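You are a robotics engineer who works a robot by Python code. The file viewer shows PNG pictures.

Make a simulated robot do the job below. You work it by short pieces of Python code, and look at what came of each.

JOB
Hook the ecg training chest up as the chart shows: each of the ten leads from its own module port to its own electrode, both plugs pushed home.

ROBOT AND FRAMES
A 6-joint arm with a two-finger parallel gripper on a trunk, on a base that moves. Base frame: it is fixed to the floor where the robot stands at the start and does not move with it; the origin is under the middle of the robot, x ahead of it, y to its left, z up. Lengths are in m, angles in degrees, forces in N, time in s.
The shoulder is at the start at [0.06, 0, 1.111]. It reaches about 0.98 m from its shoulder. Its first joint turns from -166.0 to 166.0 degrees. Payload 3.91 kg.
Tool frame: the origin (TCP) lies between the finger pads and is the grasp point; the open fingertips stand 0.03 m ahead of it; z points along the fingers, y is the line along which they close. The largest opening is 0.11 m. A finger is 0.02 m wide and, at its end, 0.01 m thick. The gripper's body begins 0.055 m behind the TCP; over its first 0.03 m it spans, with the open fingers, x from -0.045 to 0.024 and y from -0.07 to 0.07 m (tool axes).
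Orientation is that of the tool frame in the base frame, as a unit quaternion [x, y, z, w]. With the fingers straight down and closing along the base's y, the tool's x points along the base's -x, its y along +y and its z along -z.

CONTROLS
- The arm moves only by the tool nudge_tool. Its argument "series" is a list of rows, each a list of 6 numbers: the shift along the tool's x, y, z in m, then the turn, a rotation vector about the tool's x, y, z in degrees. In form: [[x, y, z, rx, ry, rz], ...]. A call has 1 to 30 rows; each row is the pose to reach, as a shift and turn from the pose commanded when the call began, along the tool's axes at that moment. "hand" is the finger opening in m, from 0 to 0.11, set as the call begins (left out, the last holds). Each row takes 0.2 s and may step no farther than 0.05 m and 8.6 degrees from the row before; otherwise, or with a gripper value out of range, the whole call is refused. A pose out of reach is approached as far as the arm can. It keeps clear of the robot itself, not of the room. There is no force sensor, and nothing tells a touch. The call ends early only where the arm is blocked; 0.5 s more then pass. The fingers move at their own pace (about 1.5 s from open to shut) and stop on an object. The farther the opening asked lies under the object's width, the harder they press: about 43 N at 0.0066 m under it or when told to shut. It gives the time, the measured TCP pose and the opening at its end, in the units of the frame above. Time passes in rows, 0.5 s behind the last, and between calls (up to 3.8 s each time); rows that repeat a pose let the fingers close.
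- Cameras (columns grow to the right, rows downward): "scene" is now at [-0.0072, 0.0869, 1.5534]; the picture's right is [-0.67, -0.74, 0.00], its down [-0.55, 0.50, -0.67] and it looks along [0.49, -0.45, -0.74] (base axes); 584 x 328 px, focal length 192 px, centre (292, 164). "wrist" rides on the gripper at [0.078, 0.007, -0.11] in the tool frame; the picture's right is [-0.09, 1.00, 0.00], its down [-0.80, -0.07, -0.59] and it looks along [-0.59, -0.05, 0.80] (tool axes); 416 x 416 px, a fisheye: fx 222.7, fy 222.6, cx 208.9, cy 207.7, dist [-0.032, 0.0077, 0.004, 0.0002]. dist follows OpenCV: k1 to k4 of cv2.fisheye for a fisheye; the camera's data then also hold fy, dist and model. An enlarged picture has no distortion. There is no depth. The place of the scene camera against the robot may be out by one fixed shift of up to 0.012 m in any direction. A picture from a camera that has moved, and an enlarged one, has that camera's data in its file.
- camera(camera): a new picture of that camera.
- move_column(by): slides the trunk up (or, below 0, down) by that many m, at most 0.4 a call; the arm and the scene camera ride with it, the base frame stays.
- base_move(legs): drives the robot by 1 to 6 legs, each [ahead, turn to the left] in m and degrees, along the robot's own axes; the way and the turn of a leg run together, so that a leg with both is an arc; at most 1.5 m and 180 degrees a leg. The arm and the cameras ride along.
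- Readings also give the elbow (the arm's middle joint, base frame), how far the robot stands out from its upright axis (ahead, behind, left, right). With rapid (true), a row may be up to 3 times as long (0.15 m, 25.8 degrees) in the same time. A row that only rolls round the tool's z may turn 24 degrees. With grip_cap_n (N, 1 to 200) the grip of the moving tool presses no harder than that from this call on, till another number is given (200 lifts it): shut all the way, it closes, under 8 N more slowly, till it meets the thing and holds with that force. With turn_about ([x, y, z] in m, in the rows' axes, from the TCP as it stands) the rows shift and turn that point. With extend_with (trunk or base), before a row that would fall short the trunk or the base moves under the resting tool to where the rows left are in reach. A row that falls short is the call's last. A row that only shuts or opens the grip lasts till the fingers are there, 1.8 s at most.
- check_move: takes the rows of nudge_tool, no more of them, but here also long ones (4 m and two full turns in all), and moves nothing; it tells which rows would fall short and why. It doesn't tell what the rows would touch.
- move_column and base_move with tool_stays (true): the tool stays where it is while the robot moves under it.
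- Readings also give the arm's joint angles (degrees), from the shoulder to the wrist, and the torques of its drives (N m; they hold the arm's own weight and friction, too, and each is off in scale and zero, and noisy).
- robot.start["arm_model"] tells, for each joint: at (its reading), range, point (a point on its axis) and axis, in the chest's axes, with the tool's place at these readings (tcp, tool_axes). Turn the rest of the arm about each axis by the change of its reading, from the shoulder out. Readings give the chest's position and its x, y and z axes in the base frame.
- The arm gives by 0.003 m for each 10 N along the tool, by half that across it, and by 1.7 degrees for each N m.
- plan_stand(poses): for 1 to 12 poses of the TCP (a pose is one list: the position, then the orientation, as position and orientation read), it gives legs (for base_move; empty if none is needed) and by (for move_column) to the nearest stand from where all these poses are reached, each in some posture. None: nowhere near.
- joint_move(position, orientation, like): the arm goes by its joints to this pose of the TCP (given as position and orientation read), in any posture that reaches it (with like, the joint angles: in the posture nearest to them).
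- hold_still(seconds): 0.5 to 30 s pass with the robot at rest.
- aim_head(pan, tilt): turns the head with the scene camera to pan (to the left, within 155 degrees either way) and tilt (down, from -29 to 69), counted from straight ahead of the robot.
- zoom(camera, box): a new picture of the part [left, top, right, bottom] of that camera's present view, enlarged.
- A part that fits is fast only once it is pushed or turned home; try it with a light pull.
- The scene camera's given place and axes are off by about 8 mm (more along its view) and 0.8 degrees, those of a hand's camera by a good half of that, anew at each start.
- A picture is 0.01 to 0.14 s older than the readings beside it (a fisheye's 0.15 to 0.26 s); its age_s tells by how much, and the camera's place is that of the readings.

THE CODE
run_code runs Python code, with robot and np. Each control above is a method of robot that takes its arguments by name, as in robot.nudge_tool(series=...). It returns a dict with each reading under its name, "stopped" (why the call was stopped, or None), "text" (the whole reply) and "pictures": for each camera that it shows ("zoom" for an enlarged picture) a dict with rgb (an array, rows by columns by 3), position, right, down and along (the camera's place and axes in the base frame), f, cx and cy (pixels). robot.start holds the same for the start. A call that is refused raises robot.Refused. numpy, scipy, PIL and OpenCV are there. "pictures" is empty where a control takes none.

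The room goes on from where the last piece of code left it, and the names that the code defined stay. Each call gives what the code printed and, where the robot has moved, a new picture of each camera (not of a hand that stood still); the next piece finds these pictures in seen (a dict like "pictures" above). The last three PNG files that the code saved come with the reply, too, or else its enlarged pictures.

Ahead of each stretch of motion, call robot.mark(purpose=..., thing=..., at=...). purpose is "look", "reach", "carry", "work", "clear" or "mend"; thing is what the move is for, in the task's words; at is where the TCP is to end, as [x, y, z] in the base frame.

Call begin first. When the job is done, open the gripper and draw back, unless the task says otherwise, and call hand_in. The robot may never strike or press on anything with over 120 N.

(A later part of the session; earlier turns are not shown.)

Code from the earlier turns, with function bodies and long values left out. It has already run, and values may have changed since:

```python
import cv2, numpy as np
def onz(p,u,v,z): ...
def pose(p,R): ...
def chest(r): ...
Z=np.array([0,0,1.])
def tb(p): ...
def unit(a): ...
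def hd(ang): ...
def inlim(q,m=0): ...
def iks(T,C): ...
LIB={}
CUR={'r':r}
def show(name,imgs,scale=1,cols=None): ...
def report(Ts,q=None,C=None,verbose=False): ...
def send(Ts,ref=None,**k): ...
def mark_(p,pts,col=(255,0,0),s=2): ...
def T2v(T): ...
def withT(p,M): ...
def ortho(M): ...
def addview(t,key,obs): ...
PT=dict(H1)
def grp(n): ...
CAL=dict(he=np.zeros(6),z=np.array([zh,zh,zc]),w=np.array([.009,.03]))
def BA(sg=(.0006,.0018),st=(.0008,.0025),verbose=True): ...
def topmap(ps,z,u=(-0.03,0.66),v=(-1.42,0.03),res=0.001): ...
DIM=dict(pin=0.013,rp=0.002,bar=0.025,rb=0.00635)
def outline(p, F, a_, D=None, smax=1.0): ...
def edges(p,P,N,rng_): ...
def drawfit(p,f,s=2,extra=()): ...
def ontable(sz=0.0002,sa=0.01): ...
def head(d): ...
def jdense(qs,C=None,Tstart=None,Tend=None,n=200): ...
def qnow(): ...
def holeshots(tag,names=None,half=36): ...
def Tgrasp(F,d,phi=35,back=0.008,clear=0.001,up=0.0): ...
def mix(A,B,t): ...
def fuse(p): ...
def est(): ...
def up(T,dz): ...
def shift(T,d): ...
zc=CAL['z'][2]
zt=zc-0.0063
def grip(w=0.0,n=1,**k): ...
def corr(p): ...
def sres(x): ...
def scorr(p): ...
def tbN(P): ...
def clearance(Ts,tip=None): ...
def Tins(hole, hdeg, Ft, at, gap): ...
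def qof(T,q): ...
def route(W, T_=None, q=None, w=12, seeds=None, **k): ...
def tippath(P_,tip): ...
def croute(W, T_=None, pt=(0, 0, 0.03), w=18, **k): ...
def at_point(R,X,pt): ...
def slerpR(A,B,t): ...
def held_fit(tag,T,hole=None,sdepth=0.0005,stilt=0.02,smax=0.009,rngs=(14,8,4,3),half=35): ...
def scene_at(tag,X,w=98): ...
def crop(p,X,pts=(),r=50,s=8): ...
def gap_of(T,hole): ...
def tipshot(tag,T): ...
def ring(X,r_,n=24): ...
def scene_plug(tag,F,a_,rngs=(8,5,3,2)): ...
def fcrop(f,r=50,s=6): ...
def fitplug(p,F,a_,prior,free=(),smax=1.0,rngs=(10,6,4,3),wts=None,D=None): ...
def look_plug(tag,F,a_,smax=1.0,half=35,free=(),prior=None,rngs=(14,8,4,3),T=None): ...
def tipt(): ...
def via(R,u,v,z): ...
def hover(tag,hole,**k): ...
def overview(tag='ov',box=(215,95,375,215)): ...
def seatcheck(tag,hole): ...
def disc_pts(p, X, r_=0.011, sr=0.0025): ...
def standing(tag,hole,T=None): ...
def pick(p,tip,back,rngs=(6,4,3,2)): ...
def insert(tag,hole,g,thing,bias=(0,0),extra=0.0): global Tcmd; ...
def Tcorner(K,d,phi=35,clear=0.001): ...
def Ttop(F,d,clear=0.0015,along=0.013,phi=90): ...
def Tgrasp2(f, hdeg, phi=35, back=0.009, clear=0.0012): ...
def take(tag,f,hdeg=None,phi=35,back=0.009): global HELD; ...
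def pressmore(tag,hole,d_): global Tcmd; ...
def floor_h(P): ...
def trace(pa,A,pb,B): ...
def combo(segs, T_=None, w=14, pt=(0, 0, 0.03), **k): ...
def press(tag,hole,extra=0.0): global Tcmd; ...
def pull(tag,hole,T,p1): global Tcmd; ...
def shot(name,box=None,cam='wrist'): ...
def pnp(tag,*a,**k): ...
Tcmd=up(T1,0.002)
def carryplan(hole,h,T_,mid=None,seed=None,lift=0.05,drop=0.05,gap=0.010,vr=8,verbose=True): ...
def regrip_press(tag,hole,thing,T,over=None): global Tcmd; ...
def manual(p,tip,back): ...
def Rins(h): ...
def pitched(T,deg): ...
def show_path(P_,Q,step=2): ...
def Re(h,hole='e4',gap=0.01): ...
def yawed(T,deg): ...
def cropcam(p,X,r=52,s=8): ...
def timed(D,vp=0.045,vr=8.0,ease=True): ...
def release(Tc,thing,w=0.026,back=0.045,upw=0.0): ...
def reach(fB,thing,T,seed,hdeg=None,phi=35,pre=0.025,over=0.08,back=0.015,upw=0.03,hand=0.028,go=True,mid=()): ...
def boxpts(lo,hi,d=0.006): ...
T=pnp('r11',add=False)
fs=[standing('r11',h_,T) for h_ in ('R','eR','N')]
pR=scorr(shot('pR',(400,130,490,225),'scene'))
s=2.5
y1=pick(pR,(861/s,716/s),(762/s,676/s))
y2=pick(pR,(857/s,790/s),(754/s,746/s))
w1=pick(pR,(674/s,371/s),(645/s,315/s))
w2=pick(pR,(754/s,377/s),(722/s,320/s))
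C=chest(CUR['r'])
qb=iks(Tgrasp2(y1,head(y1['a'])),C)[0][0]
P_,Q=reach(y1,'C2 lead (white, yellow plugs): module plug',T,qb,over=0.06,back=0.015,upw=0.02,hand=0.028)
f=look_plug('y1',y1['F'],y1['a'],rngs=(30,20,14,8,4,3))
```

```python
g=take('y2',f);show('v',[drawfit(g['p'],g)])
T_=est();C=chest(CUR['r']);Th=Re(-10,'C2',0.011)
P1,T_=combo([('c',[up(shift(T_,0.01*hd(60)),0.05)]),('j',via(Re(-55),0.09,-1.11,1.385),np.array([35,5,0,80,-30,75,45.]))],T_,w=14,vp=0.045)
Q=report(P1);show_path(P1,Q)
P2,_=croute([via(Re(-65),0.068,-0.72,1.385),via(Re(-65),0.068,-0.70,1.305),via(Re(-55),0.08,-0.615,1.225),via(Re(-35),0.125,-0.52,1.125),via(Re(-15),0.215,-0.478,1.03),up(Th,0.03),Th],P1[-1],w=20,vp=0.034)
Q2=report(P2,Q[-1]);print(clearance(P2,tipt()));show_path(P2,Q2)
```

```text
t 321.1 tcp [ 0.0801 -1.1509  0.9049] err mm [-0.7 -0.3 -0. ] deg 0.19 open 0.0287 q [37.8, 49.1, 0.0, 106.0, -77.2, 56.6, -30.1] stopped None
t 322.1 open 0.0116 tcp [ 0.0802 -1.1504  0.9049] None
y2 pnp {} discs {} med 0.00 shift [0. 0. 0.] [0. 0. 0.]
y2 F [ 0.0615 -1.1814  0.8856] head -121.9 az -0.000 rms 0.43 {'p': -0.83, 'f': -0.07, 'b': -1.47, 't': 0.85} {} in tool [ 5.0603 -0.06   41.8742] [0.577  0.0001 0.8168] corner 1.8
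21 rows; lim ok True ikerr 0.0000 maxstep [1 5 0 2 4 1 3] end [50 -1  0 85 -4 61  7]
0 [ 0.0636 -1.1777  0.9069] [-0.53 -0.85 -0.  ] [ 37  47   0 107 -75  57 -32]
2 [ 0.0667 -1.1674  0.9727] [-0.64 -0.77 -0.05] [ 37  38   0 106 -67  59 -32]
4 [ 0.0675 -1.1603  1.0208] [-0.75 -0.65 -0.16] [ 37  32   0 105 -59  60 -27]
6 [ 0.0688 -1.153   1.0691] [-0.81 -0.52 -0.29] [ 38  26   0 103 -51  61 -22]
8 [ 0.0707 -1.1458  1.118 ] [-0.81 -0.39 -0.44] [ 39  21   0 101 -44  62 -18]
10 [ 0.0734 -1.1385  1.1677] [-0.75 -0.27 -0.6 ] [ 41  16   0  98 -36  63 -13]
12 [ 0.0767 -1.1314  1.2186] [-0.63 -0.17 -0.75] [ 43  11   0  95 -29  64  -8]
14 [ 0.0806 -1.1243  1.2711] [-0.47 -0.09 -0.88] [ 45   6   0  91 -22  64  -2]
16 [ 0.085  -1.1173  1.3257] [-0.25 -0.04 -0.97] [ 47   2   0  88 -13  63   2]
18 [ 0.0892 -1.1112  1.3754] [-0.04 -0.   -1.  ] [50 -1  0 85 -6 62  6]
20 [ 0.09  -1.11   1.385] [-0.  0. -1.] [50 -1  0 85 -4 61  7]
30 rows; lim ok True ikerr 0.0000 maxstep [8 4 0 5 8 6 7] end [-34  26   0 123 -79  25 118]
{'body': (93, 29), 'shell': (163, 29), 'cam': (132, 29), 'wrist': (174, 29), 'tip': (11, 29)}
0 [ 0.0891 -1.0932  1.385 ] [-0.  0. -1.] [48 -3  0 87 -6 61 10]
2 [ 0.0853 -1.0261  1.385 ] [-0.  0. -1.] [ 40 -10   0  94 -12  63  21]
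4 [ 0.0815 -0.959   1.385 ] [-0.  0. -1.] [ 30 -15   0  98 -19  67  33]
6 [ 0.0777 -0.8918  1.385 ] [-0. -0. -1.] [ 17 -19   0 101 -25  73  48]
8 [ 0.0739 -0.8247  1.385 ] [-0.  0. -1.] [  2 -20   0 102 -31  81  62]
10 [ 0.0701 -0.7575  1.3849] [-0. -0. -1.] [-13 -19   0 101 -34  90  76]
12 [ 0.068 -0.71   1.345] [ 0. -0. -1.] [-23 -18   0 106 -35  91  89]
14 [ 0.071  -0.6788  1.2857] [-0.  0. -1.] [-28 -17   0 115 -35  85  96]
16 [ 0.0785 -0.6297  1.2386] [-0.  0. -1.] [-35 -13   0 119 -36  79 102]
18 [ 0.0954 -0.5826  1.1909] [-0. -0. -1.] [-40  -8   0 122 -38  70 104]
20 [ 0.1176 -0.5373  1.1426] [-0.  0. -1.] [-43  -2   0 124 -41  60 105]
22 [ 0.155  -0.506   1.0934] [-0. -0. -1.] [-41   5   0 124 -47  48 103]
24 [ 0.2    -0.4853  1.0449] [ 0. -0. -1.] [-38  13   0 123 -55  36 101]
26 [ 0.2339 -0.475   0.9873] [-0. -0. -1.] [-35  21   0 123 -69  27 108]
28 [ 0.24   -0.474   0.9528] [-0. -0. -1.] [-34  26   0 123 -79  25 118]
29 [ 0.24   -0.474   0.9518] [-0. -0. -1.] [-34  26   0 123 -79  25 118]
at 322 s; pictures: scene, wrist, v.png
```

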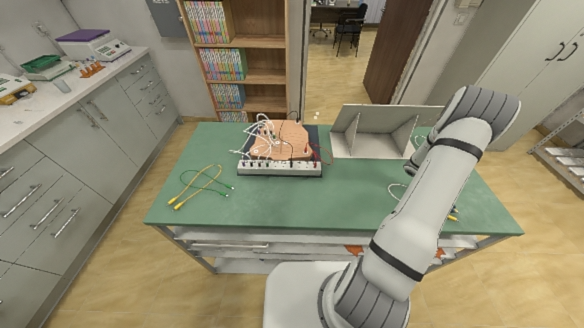

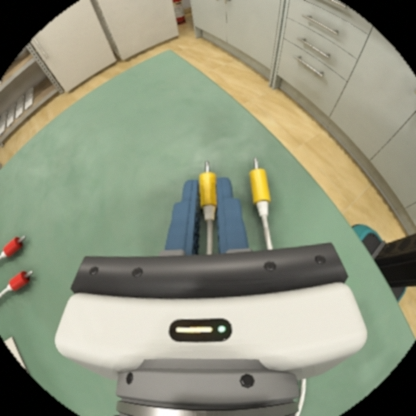

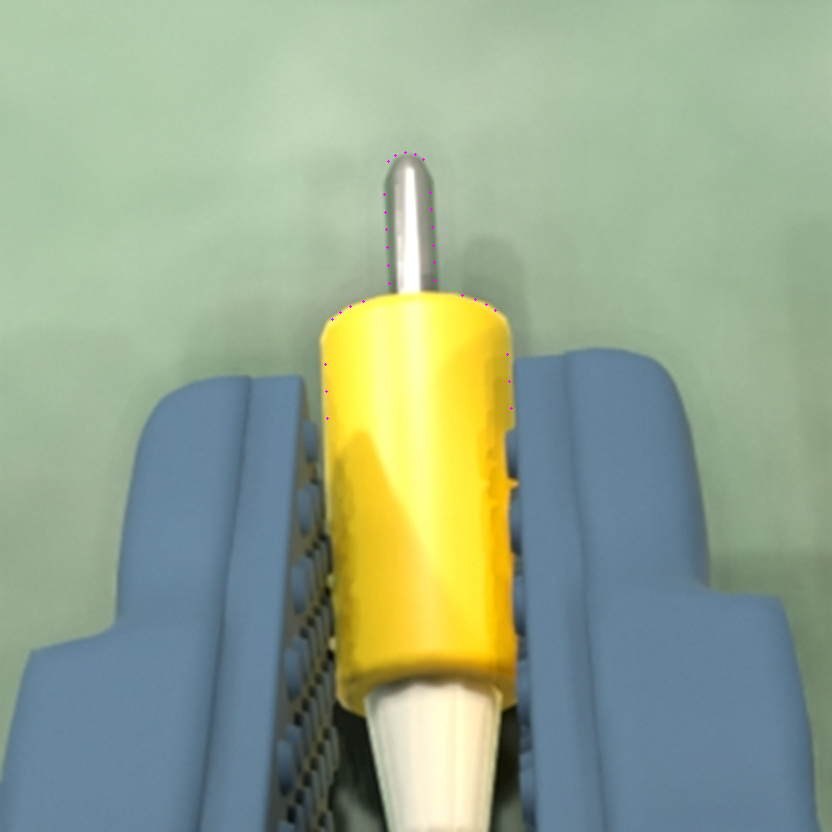

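```python
P_,T_=combo([('c',[up(shift(T_,0.015*hd(60)),0.06)]),('j',via(Re(-55),0.105,-0.85,1.16),np.array([15,5,0,120,-30,65,70.])),('c',[via(Re(-40),0.115,-0.57,1.12),via(Re(-15),0.215,-0.482,1.03),up(Th,0.03),Th])],T_,w=20,vp=0.042)
Q=report(P_);print(clearance(P_,tipt()));show_path(P_,Q,3);assert all(inlim(q,2) for q in Q)
robot.mark(purpose='carry',thing='C2 lead (white, yellow plugs): plug to module port C2',at=Th[:3,3].tolist())
send(P_,T_);g=hover('y3','C2');ov=overview('ov',(270,110,430,235));
```

```text
33 rows; lim ok True ikerr 0.0000 maxstep [8 5 0 3 8 6 8] end [-34  26   0 123 -79  25 118]
{'body': (41, 0), 'shell': (73, 0), 'cam': (132, 32), 'wrist': (80, 0), 'tip': (11, 32)}
0 [ 0.064  -1.177   0.9057] [-0.53 -0.85 -0.  ] [ 37  47   0 107 -75  57 -32]
3 [ 0.0722 -1.1262  0.9745] [-0.63 -0.77 -0.1 ] [ 33  34   0 114 -70  55 -19]
6 [ 0.0769 -1.0727  1.0105] [-0.69 -0.66 -0.29] [ 29  24   0 121 -66  51   2]
9 [ 0.0825 -1.0187  1.0464] [-0.66 -0.53 -0.53] [ 25  13   0 127 -61  48  21]
12 [ 0.0891 -0.9641  1.0826] [-0.53 -0.38 -0.76] [ 20   3   0 131 -54  45  38]
15 [ 0.0965 -0.9088  1.1197] [-0.3  -0.2  -0.93] [ 15  -6   0 133 -46  44  54]
18 [ 0.1049 -0.8405  1.1555] [-0.02 -0.01 -1.  ] [  7 -15   0 134 -40  44  73]
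21 [ 0.1098 -0.7158  1.1408] [-0.  0. -1.] [-17 -13   0 135 -43  51  92]
24 [ 0.1158 -0.5916  1.1218] [-0.  0. -1.] [-36  -5   0 130 -44  55 105]
27 [ 0.1853 -0.5082  1.0568] [-0.  0. -1.] [-37  10   0 126 -53  39 102]
30 [ 0.24   -0.474   0.9654] [ 0.  0. -1.] [-34  24   0 123 -75  25 114]
32 [ 0.24   -0.474   0.9518] [-0. -0. -1.] [-34  26   0 123 -79  25 118]
t 328.8 tcp [ 0.2106 -0.4687  1.0301] err mm [-0.8  4.1 -1.9] deg 0.17 open 0.0116 q [-35.2, 20.7, 0.0, 122.5, -66.7, 27.9, 106.7] stopped None
t 329.7 tcp [ 0.2201 -0.4688  0.9865] err mm [-0.1  1.7 -2.4] deg 0.25 open 0.0116 q [-34.2, 26.4, 0.0, 122.6, -79.2, 24.8, 118.3] stopped None
y3 pnp {'L': 0.2, 'F': 0.2, 'C1': 0.1, 'C2': 0.7, 'eL': 0.2} discs {'eL': 29} med 0.48 shift [ 0.8 -0.2  0.5] [0.12 0.03 0.1 ]
y3 in tool [ 5.233  -0.1745 41.7818] [0.5852 0.018  0.8107] was [ 5.0603 -0.06   41.8742] rms 0.94 {'p': -0.95, 'f': 0.31, 'b': -0.82, 't': -0.94}
   tip - hole mm (u,v,z) [-0.31  2.17  7.42] lean deg (u,v) [-0.6  1.1]
at 330 s; pictures: scene, wrist, v.png, v2.png
```

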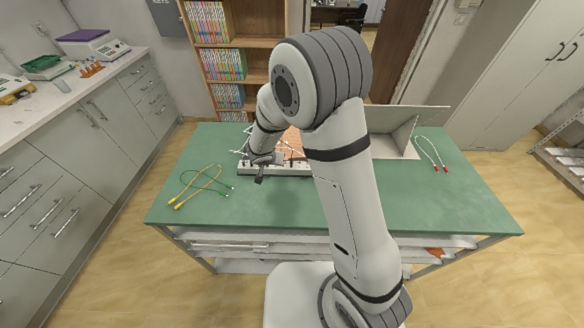

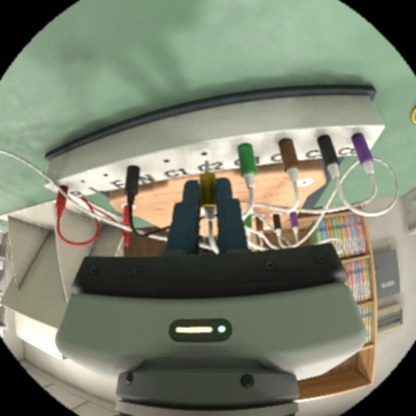

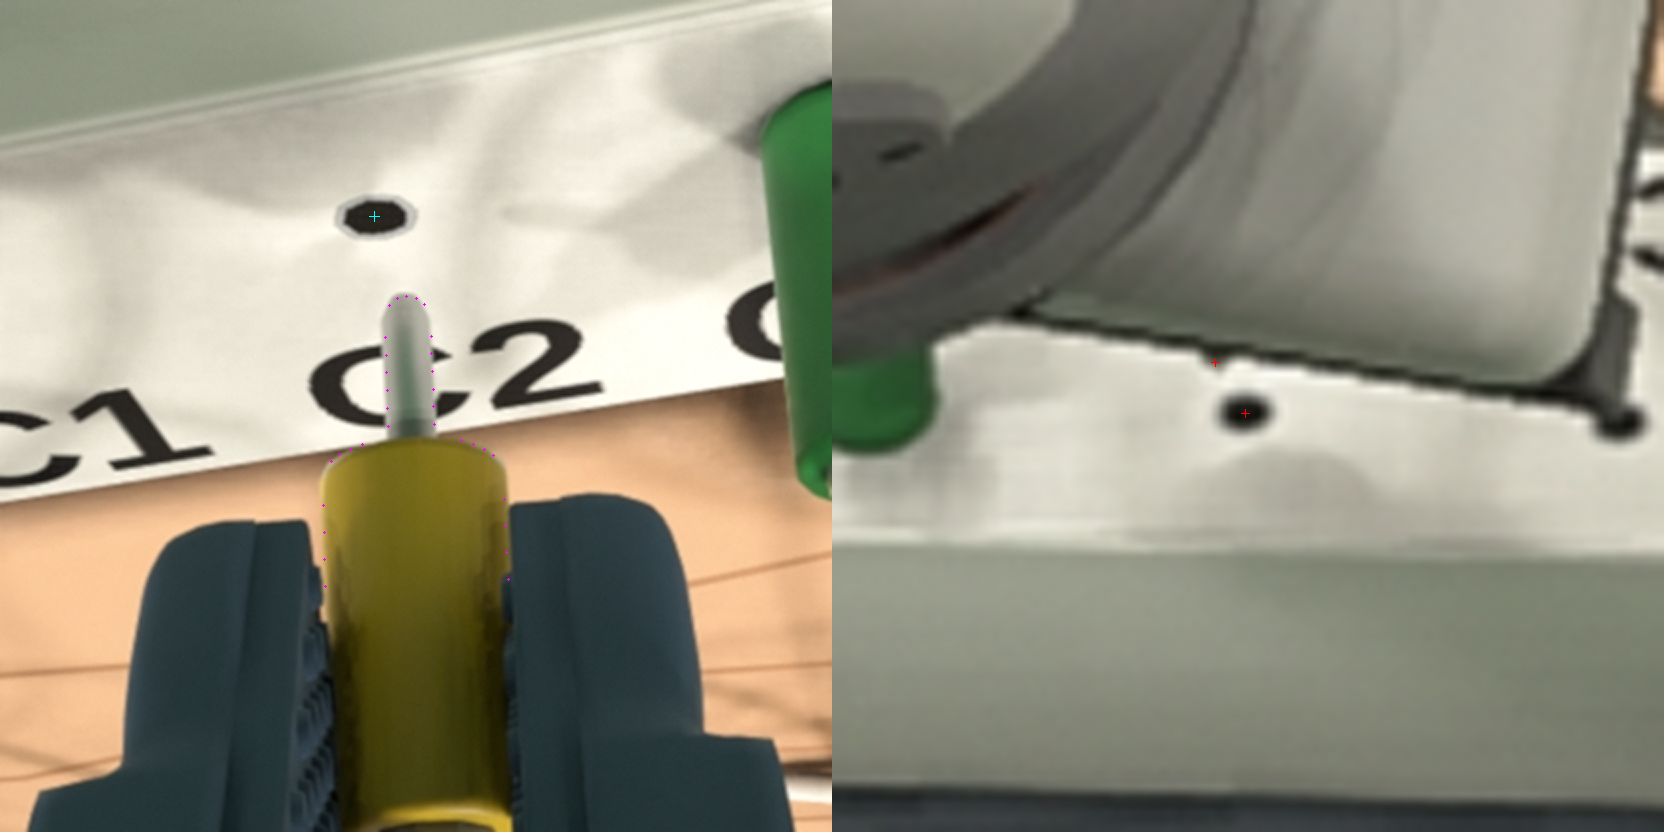

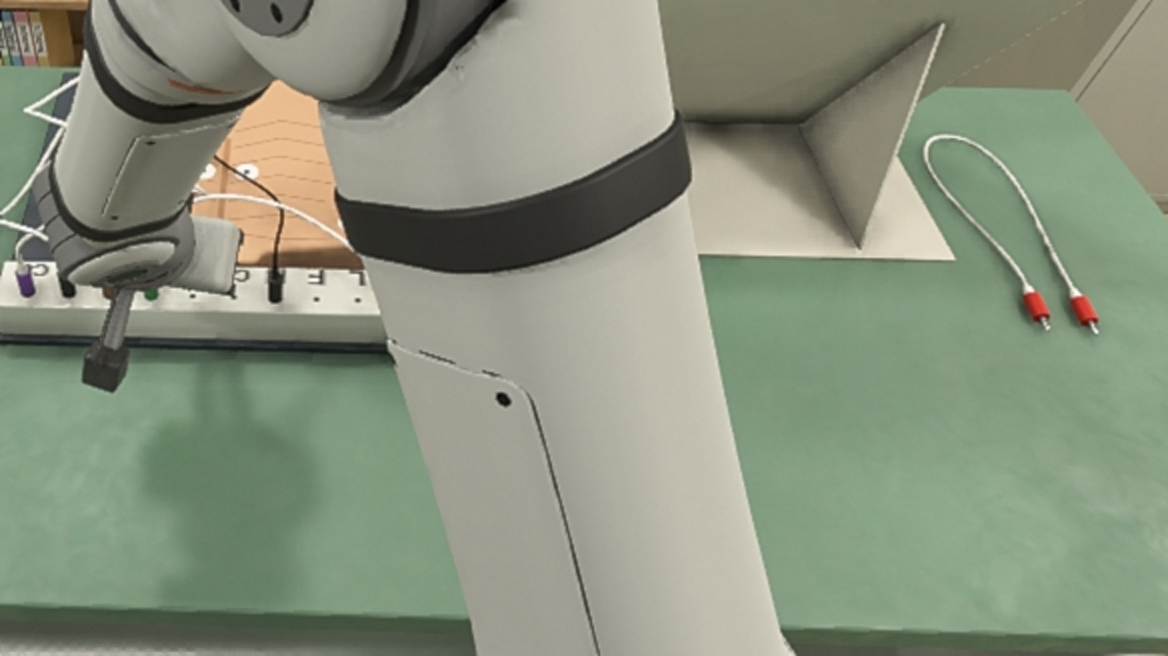

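```python
T=insert('y4','C2',g,'C2 lead (white, yellow plugs): plug in module port C2')
```

```text
t 331.5 tcp [ 0.2207 -0.4708  0.9748] err mm [-0.  -0.4  3.8] deg 0.53 open 0.0116 q [-33.9, 27.7, 0.0, 123.2, -84.2, 24.3, 123.4] stopped None
y4a pnp {'L': 0.5, 'F': 0.1, 'C1': 0.5, 'eL': 0.4} discs {'eL': 21} med 0.37 shift [ 1.3 -0.3  0.5] [0.09 0.02 0.12]
   short of cmd mm [ 0.  -0.4  2.8] front - hole [ 0.45 -0.4   9.78] tq [1.32, -14.77, 0.01, -2.13, 0.04, 0.72, -0.1]
t 334.0 tcp [ 0.2198 -0.4714  0.9641] err mm [-1.  -0.9 11.8] deg 1.39 open 0.0116 q [-34.3, 29.3, 0.0, 123.5, -90.0, 25.0, 129.8] stopped None
y4b pnp {'L': 0.3, 'F': 0.2, 'C1': 0.3, 'eL': 0.7} discs {'eL': 21} med 0.40 shift [ 1.2 -0.   0.5] [0.06 0.02 0.05]
   short of cmd mm [-0.9 -0.1 11.1] front - hole [ 0.2  -0.24 -0.29] tq [1.22, -5.71, 0.23, 2.91, 0.93, -1.56, -0.09]
t 334.9 tcp [ 0.2215 -0.4713  0.9648] err mm [ 0.8 -0.8 -1.5] deg 0.53 open 0.0116 q [-33.8, 28.8, 0.0, 122.9, -84.1, 24.0, 123.5] stopped None
y4c pnp {'L': 0.3, 'F': 0.1, 'C1': 1.3, 'eL': 0.4} discs {'eL': 21} med 0.32 shift [ 1.5 -0.8  0.4] [-0.   -0.05  0.16]
   short of cmd mm [ 0.4 -0.  -1.9] front - hole [ 0.22 -0.15  0.2 ] tq [2.69, -20.68, 0.09, -8.82, -0.96, 1.5, -0.07]
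at 335 s; pictures: scene, wrist, v.png
```

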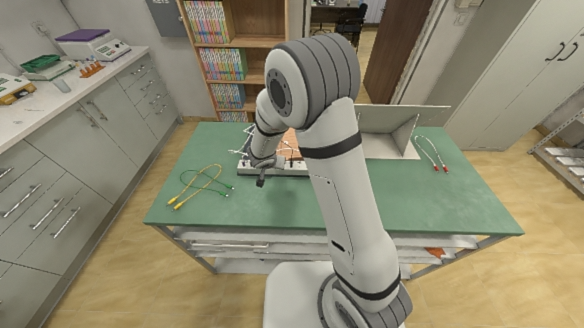

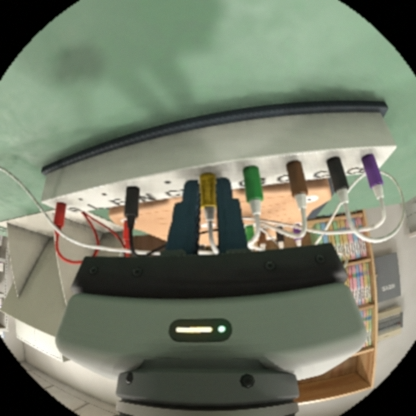

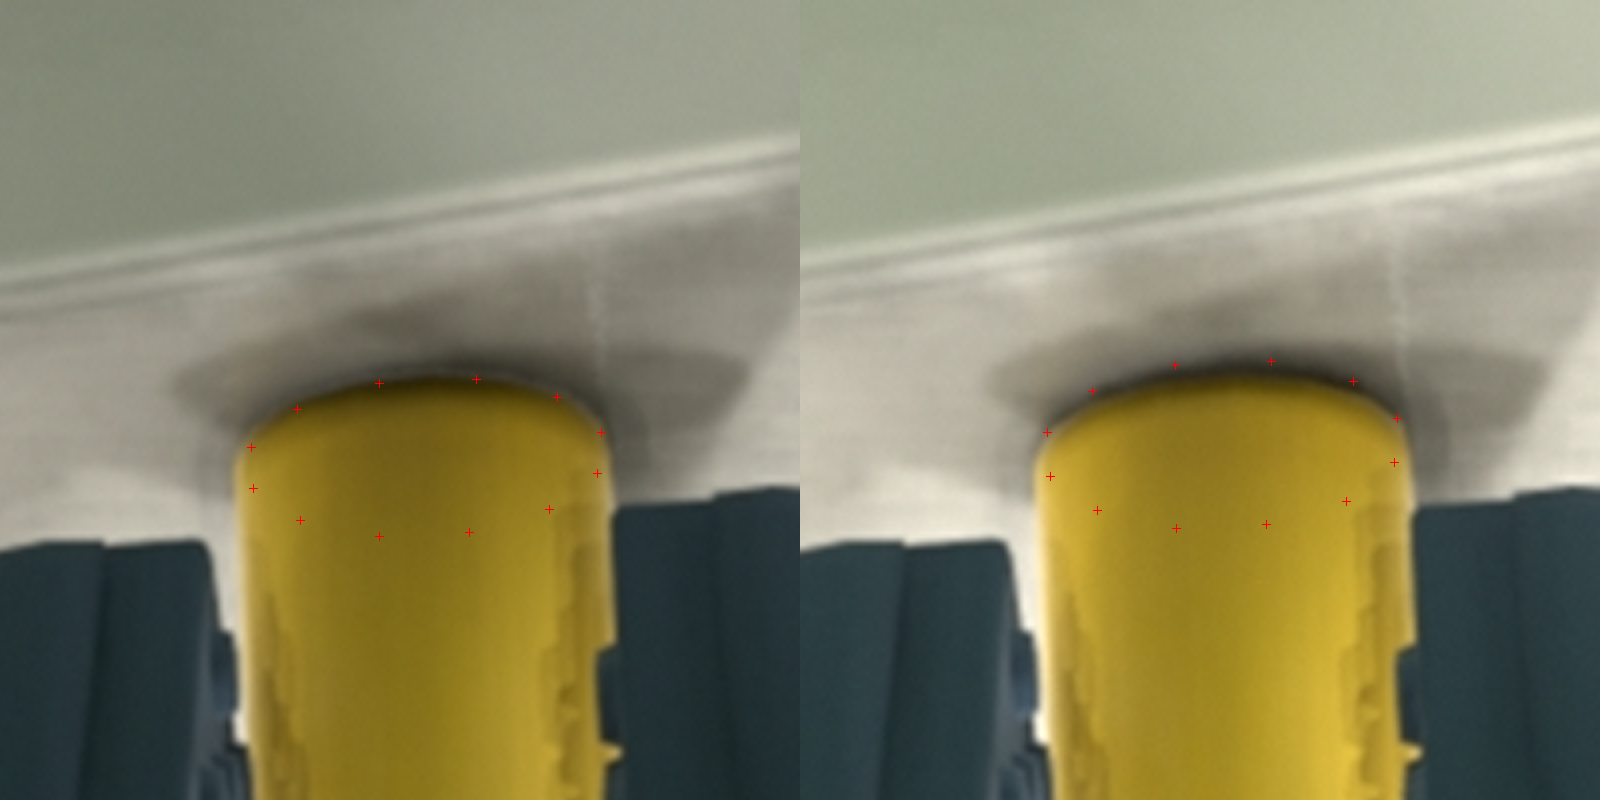

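```python
Tr=release(Tcmd,'C2 lead: module plug',w=0.02,back=0.05)
T=pnp('y5',add=False)
fs=[standing('y5',h_,T) for h_ in ('C2','C3','N')]
show('v2',[crop(x['p'],PT[h_]+0.004*Z,ring(PT[h_],DIM['rb'],12),90,3) for x,h_ in zip(fs,('C2','C3','N'))])
p=withT(shot('y5_e',[0,110,100,210]),T@CAL['H']);show('v',[p],2)
```

```text
t 336.5 tcp [ 0.1921 -0.4663  1.0092] err mm [-0.5 -1.   1.9] deg 0.24 open 0.0206 q [-36.9, 21.5, 0.0, 125.8, -74.1, 26.5, 115.1] stopped None
y5 pnp {'L': 0.0, 'F': 0.1, 'C1': 0.3, 'eL': 0.1, 'eF': 0.4, 'e1': 0.4} discs {} med 0.00 shift [0.7 0.2 1.3] [ 0.04 -0.04  0.12]
C2 front mm [-0.11  0.05 -0.34] rear z 26.05 lean [0.1 0. ]
C3 front mm [-0.09  0.08 -0.19] rear z 29.55 lean [0.2 0. ]
N front mm [-0.06 -0.03 -0.04] rear z 26.72 lean [ 0.  -0.1]
at 336 s; pictures: scene, wrist, v2.png, v.png
```

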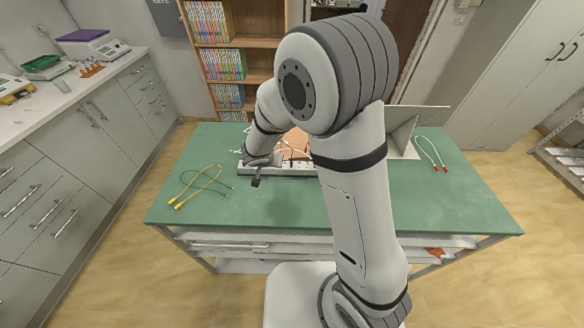

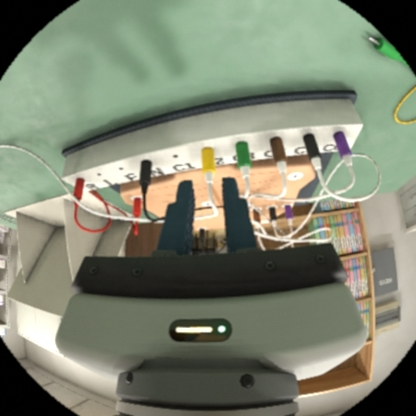

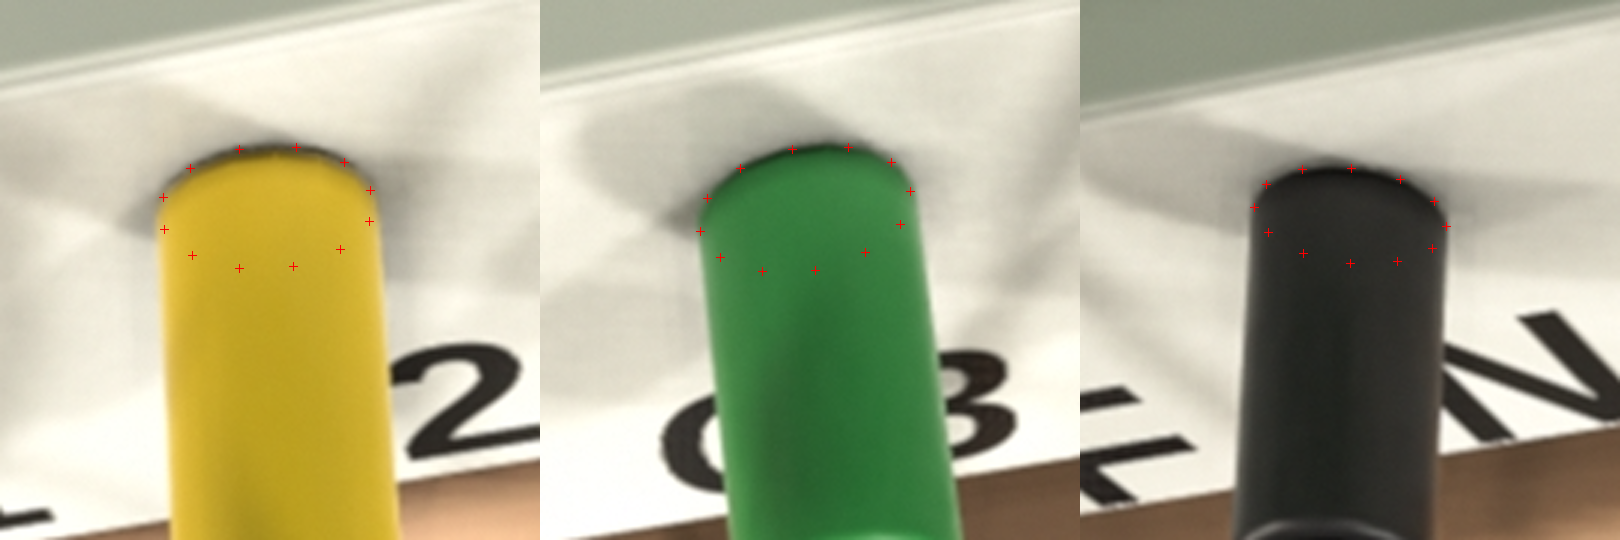

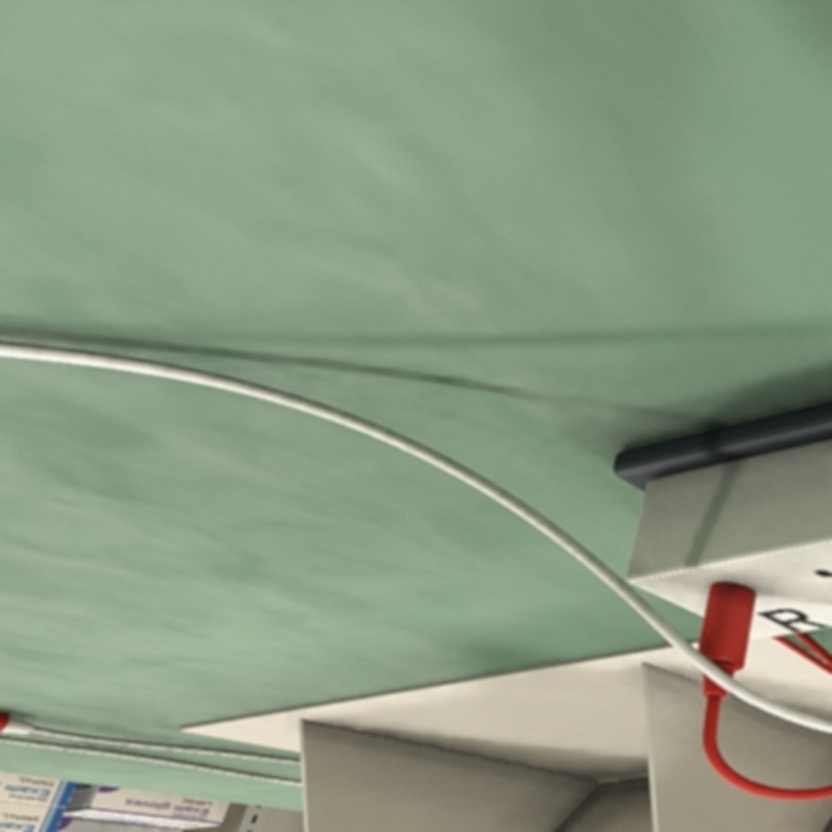

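```python
Xa=onz(p,1,351/2,zt+0.003);print(tb(Xa),tb(onz(p,50,360/2,zt+0.004)),np.linalg.norm((Xa-PT['C2'])[:2]))
d_=unit((Xa-PT['C2'])*[1,1,0]);print(head(d_))
fB=dict(F=PT['C2']*[1,1,0]+0.415*d_+[0,0,zc],a=hd(head(d_)+4));print(tb(fB['F']))
qb=iks(Tgrasp2(fB,head(fB['a'])),C)[0][0];print(qb.round())
P_,Q=reach(fB,'C2 lead (white, yellow plugs): electrode plug',T,qb,pre=0.045,over=0.05,back=0.015,upw=0.02,hand=0.03)
T=pnp('y6',add=False);wA=withT(LIB['y6'],T@CAL['H']);show('v',[wA],3);ov=overview('ov',(215,85,365,200));
```

```text
[ 0.1374 -0.7806  0.8823] [ 0.1457 -0.761   0.8833] 0.323307412518711
-108.49558041484094
[ 0.1083 -0.8676  0.8856]
[ -3.  43.   0. 126. -64.  59. -12.]
20 rows; lim ok True ikerr 0.0000 maxstep [ 3  5  0  1  6  4 11] end [ -3  36   0 127 -62  62 -18]
{'body': (65, 19), 'shell': (96, 19), 'cam': (173, 0), 'wrist': (104, 19), 'tip': (53, 19)}
t 340.8 tcp [ 0.119  -0.8361  0.9515] err mm [ 1.8 -2.8  1.6] deg 0.22 open 0.0307 q [-2.5, 35.9, 0.0, 127.1, -62.2, 61.6, -18.1] stopped None
y6 pnp {} discs {} med 0.00 shift [0. 0. 0.] [0. 0. 0.]
at 341 s; pictures: scene, wrist, v.png, v2.png
```

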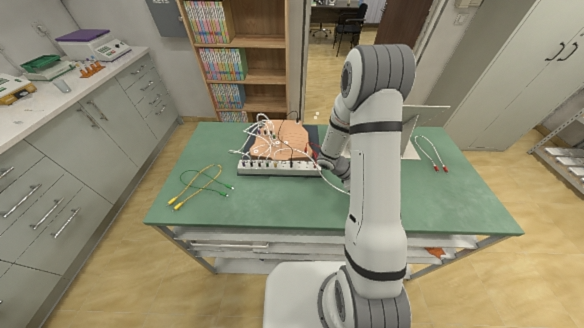

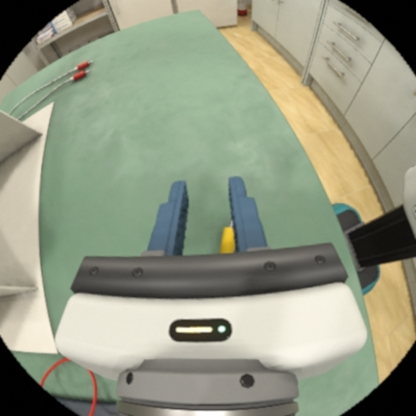

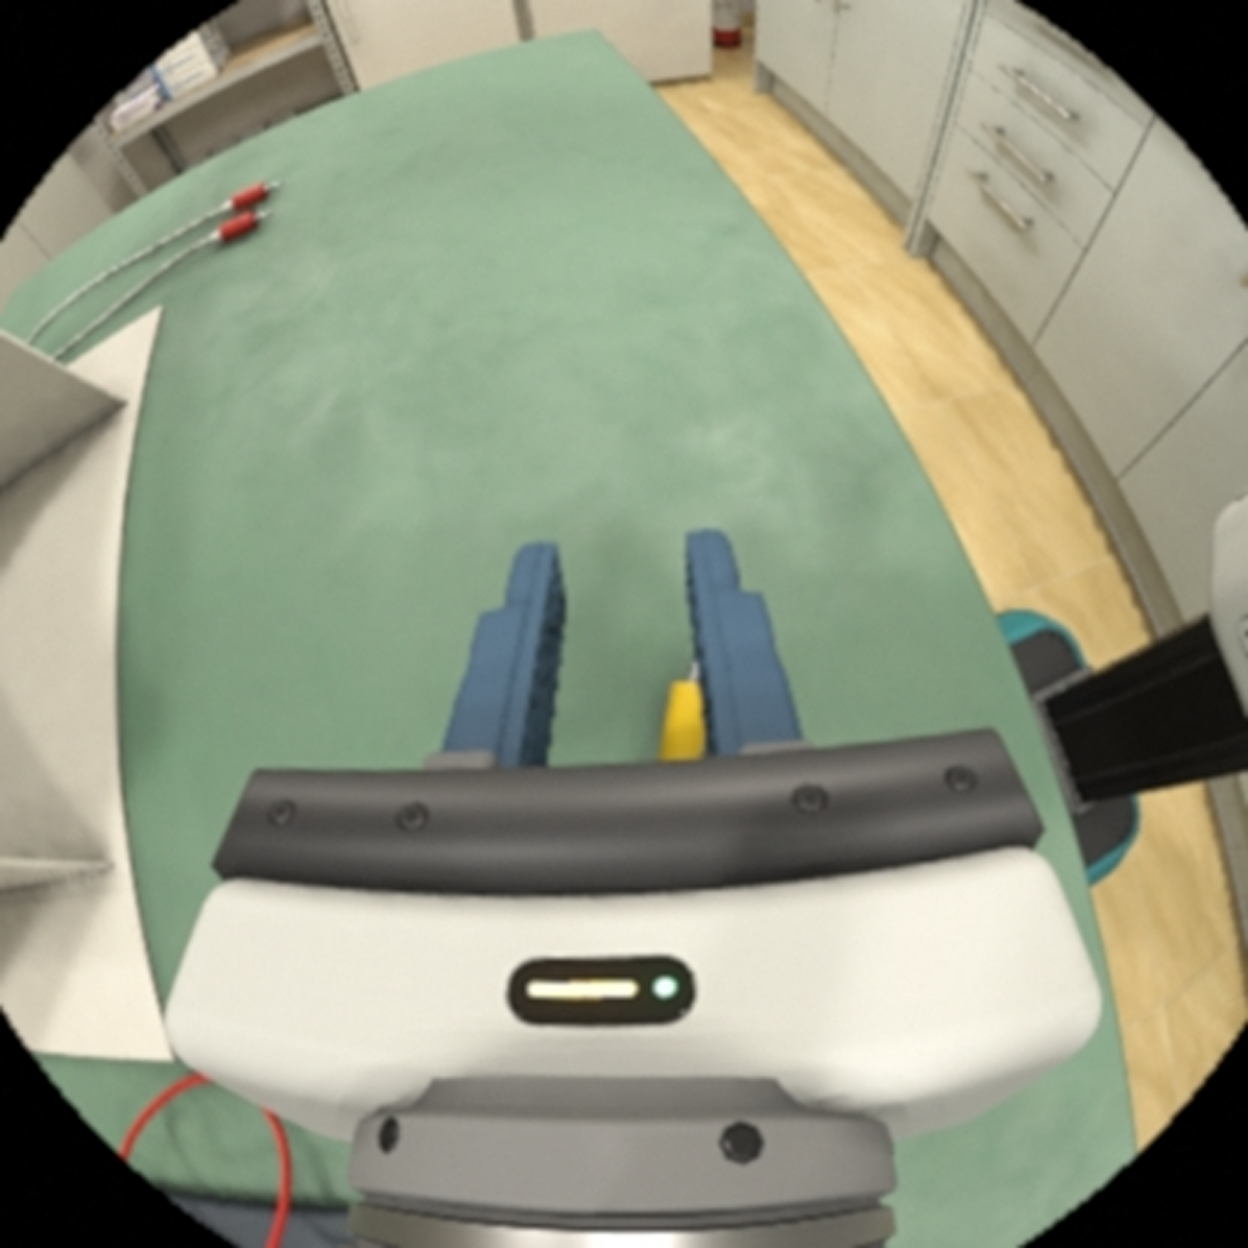

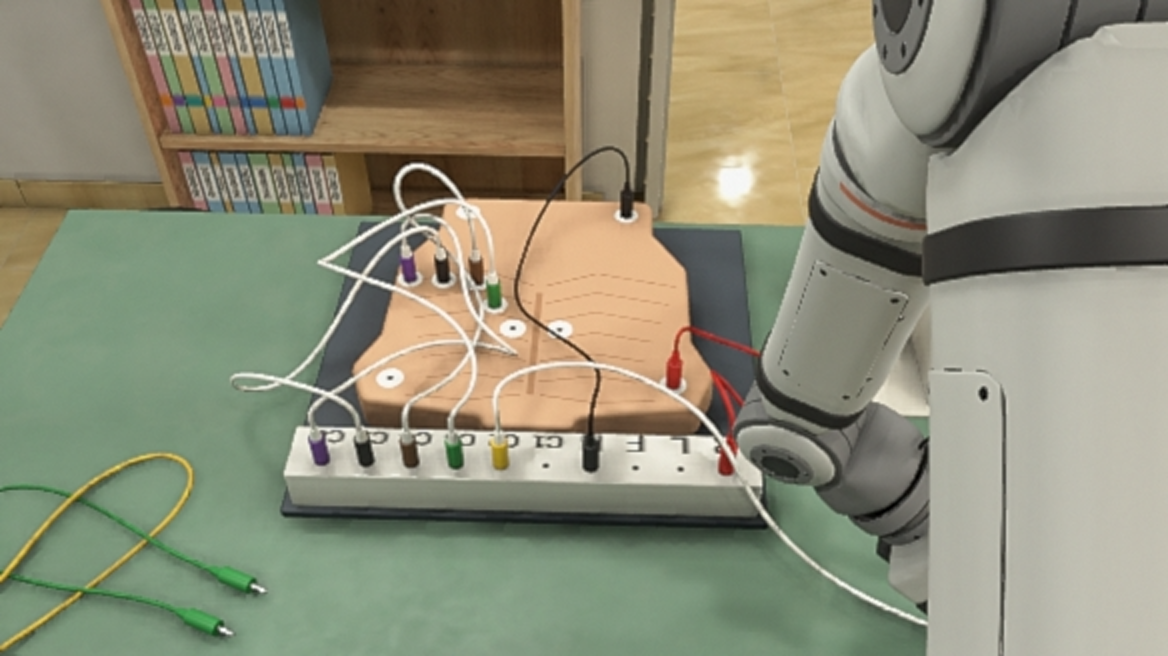

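```python
Fa=onz(wA,686/3,690/3,zc);Fb=onz(wA,680/3,758/3,zc);print(tb(Fa),head(Fa-Fb))
fB=dict(F=Fa,a=hd(-115));Tg=Tgrasp2(fB,-115);Tpre=up(Tg,0.022)
P_,T_=croute([Tpre],T,w=14,vp=0.025);report(P_);print(clearance(P_))
robot.mark(purpose='reach',thing='C2 lead (white, yellow plugs): electrode plug',at=Tg[:3,3].tolist())
send(P_,T_)
f=look_plug('y7',fB['F'],fB['a'],rngs=(30,20,14,8,4,3));show('v',[drawfit(f['p'],f),mark_(LIB['y7'],[],s=2)]);
```

```text
[ 0.1057 -0.8362  0.8856] -113.10356856861141
3 rows; lim ok True ikerr 0.0000 maxstep [1 3 0 3 6 2 1] end [ -5  41   0 121 -50  66 -17]
{'body': (42, 2), 'shell': (73, 2), 'cam': (168, 2), 'wrist': (28, 2)}
t 341.7 tcp [ 0.1197 -0.8022  0.9246] err mm [-1.   1.8 -2.3] deg 0.37 open 0.0307 q [-5.3, 41.7, 0.0, 120.9, -50.3, 65.5, -16.4] stopped None
y7 pnp {} discs {} med 0.00 shift [0. 0. 0.] [0. 0. 0.]
y7 F [ 0.1024 -0.8335  0.8856] head -118.8 az -0.000 rms 1.05 {'t': 0.71, 'f': 0.02, 'b': -1.07, 'r': 1.18, 'p': -0.5} {} in tool [-12.186    2.8468  52.3543] [0.5681 0.0701 0.82  ] corner 21.8
at 342 s; pictures: scene, wrist, v.png
```

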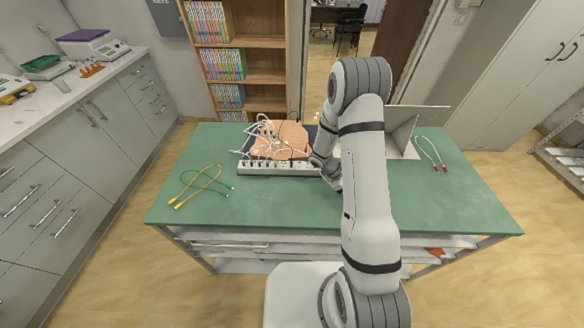

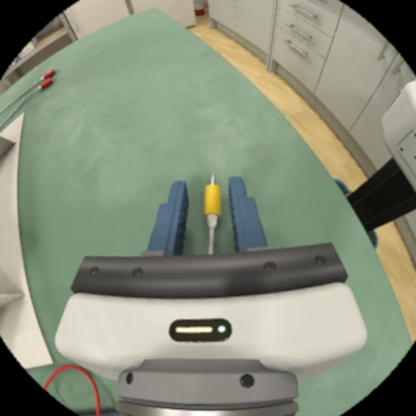

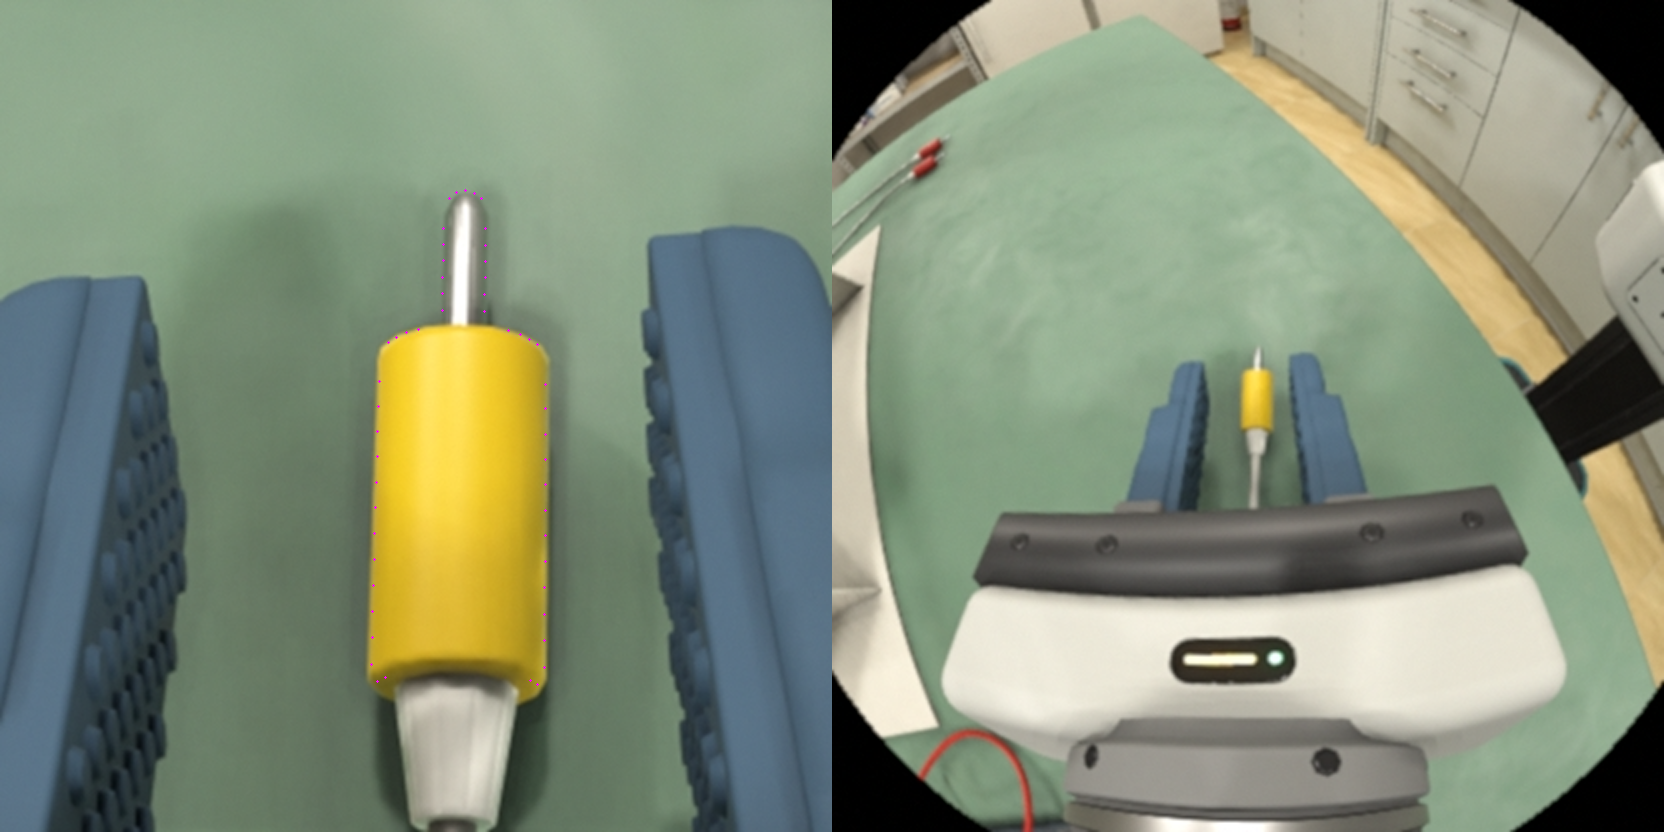

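```python
for hh,phi in [(-118.8,35),(-114,35),(-110,35),(-106,35),(-114,37),(-118,38)]:
    print(hh,phi,clearance([Tgrasp2(f,hh,phi)]))
for h in (-10,0,10,15,20,30):
    Ti=Re(h,'e2');print(h,iks(Ti,C)[0][0].round(),clearance([up(Ti,-0.024)]))
```

```text
-118.8 35 {'body': (20, 0), 'shell': (51, 0), 'cam': (146, 0), 'wrist': (8, 0)}
-114 35 {'body': (20, 0), 'shell': (51, 0), 'cam': (146, 0), 'wrist': (43, 0)}
-110 35 {'body': (20, 0), 'shell': (51, 0), 'cam': (146, 0), 'wrist': (54, 0)}
-106 35 {'body': (20, 0), 'shell': (51, 0), 'cam': (146, 0), 'wrist': (59, 0)}
-114 37 {'body': (23, 0), 'shell': (55, 0), 'cam': (148, 0), 'wrist': (25, 0)}
-118 38 {'body': (25, 0), 'shell': (57, 0), 'cam': (149, 0), 'wrist': (19, 0)}
-10 [-25.  39.   0.  97. -58.  25.  87.] {'body': (67, 0), 'shell': (89, 0), 'cam': (21, 0), 'wrist': (93, 0)}
0 [-23.  38.   0. 100. -59.  17.  78.] {'body': (67, 0), 'shell': (89, 0), 'cam': (21, 0), 'wrist': (86, 0)}
10 [-21.  37.   0. 102. -50.  10.  60.] {'body': (67, 0), 'shell': (89, 0), 'cam': (28, 0), 'wrist': (101, 0)}
15 [-19.  37.   0. 102. -35.   7.  39.] {'body': (67, 0), 'shell': (89, 0), 'cam': (58, 0), 'wrist': (101, 0)}
20 [-18.  37.   0. 102.  -1.   5.   0.] {'body': (67, 0), 'shell': (89, 0), 'cam': (26, 0), 'wrist': (101, 0)}
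30 [-16.  37.   0. 102.  50.   9. -60.] {'body': (67, 0), 'shell': (89, 0), 'cam': (21, 0), 'wrist': (101, 0)}
at 342 s; pictures: none, as the robot has not moved
```

```python
g=take('y8',f,hdeg=-112);fit8=drawfit(g['p'],g)
T_=est();Th=Re(8,'e2',0.011)
R1=pitched(yawed(T_,5),-25);R2=pitched(yawed(T_,5),-55);R3=pose([0,0,0],slerpR(R2,Th,0.6))
W=[up(shift(T_,0.02*hd(68)),0.05),via(R1,0.19,-0.60,1.21),via(R2,0.30,-0.46,1.20),via(R3,0.38,-0.465,1.08),up(Th,0.04),Th]
P_,T_=croute(W,T_,w=20,vp=0.042);Q=report(P_);print(clearance(P_,tipt()));show_path(P_,Q,3);show('v',[fit8])
```

```text
t 342.7 tcp [ 0.1165 -0.8022  0.9047] err mm [-0.9 -0.7 -0.2] deg 0.43 open 0.0307 q [-5.8, 43.7, 0.0, 121.9, -53.1, 62.7, -13.8] stopped None
t 343.7 open 0.0116 tcp [ 0.1168 -0.8021  0.905 ] None
y8 pnp {} discs {} med 0.00 shift [0. 0. 0.] [0. 0. 0.]
y8 F [ 0.1043 -0.8365  0.8856] head -112.4 az 0.000 rms 1.14 {'p': 1.23, 'f': -0.03, 'b': -2.13, 't': 1.78} {} in tool [ 3.9751 -0.314  42.1896] [0.5764 0.0003 0.8172] corner 2.9
26 rows; lim ok True ikerr 0.0000 maxstep [ 2  5  0  7 17  8 22] end [-21  37   0 101 -49  11  60]
{'body': (41, 0), 'shell': (72, 0), 'cam': (55, 25), 'wrist': (65, 0), 'tip': (11, 25)}
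0 [ 0.1072 -0.8295  0.9047] [-0.38 -0.92  0.  ] [ -7  41   0 122 -51  65 -16]
3 [ 0.1312 -0.7641  1.0036] [-0.36 -0.93 -0.11] [-13  28   0 118 -40  73 -29]
6 [ 0.1577 -0.69    1.0969] [-0.32 -0.91 -0.25] [-18  20   0 107 -30  83 -39]
9 [ 0.1854 -0.6145  1.19  ] [-0.28 -0.87 -0.4 ] [-23  17   0  91 -23  93 -45]
12 [ 0.2619 -0.5086  1.2031] [-0.21 -0.68 -0.7 ] [-23  25   0  72  -8  89 -47]
15 [ 0.3266 -0.4615  1.1595] [-0.19 -0.44 -0.88] [-21  28   0  73   2  71 -38]
18 [ 0.3696 -0.4643  1.0948] [-0.17 -0.24 -0.95] [-19  29   0  84   1  47 -19]
21 [ 0.3882 -0.4699  1.025 ] [-0.07 -0.07 -1.  ] [-20  31   0  96 -11  23  12]
24 [ 0.3933 -0.473   0.953 ] [-0. -0. -1.] [-21  37   0 101 -48  11  60]
25 [ 0.3933 -0.473   0.9518] [-0. -0. -1.] [-21  37   0 101 -49  11  60]
at 344 s; pictures: scene, wrist, v.png
```

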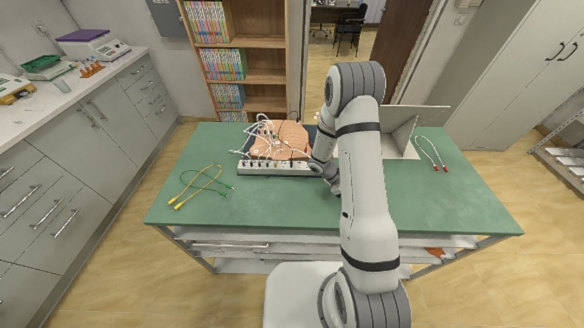

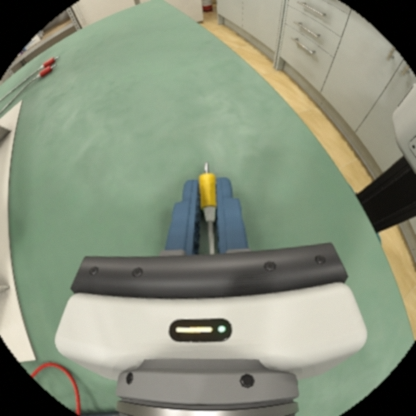

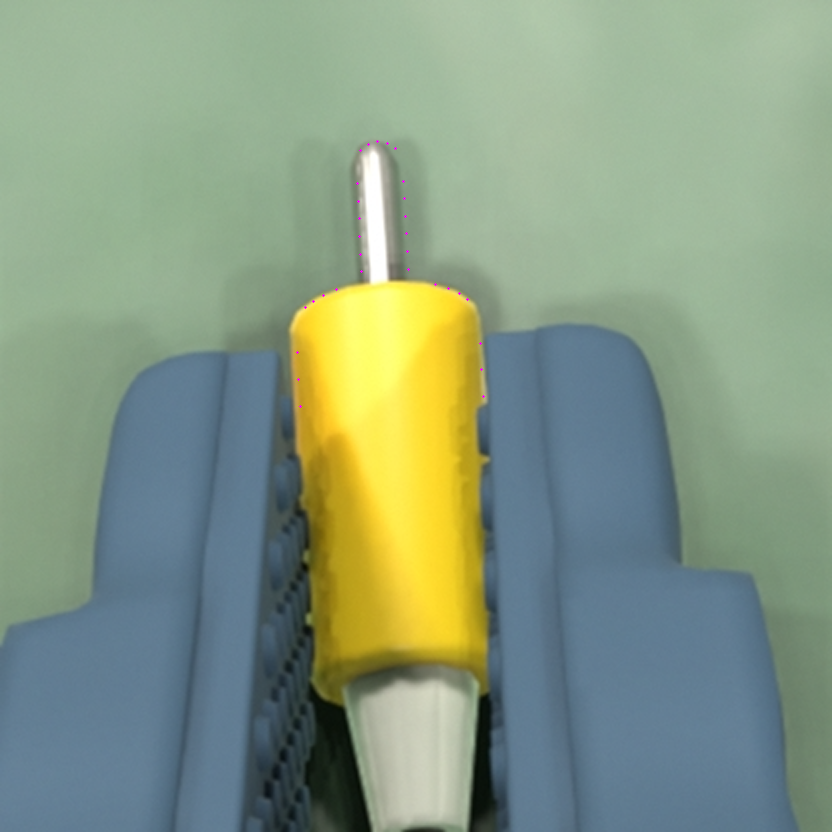

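```python
robot.mark(purpose='carry',thing='C2 lead (white, yellow plugs): plug to chest electrode 2',at=Th[:3,3].tolist())
send(P_,T_);g=hover('y9','e2');ov=overview('ov',(215,85,335,190));
```

```text
t 349.2 tcp [ 0.3712 -0.4762  0.9898] err mm [-1.2 -0.5  1.3] deg 0.50 open 0.0116 q [-21.0, 36.7, 0.0, 101.8, -48.8, 10.5, 59.9] stopped None
y9 pnp {'eL': 0.7, 'e1': 0.7, 'e2': 0.9} discs {'eL': 36, 'eR': 24, 'e1': 31, 'e2': 30, 'e3': 20, 'e4': 15, 'e5': 24, 'e6': 24} med 0.55 shift [ 1.4 -1.1  0.5] [ 0.09 -0.08 -0.03]
y9 in tool [ 4.0728 -0.2953 41.9601] [0.5779 0.0085 0.8161] was [ 3.9751 -0.314  42.1896] rms 0.85 {'p': 0.02, 'f': 0.19, 'b': -1.94, 't': -0.87}
   tip - hole mm (u,v,z) [-2.01 -0.59 10.92] lean deg (u,v) [-0.1  0.6]
at 350 s; pictures: scene, wrist, v.png, v2.png
```

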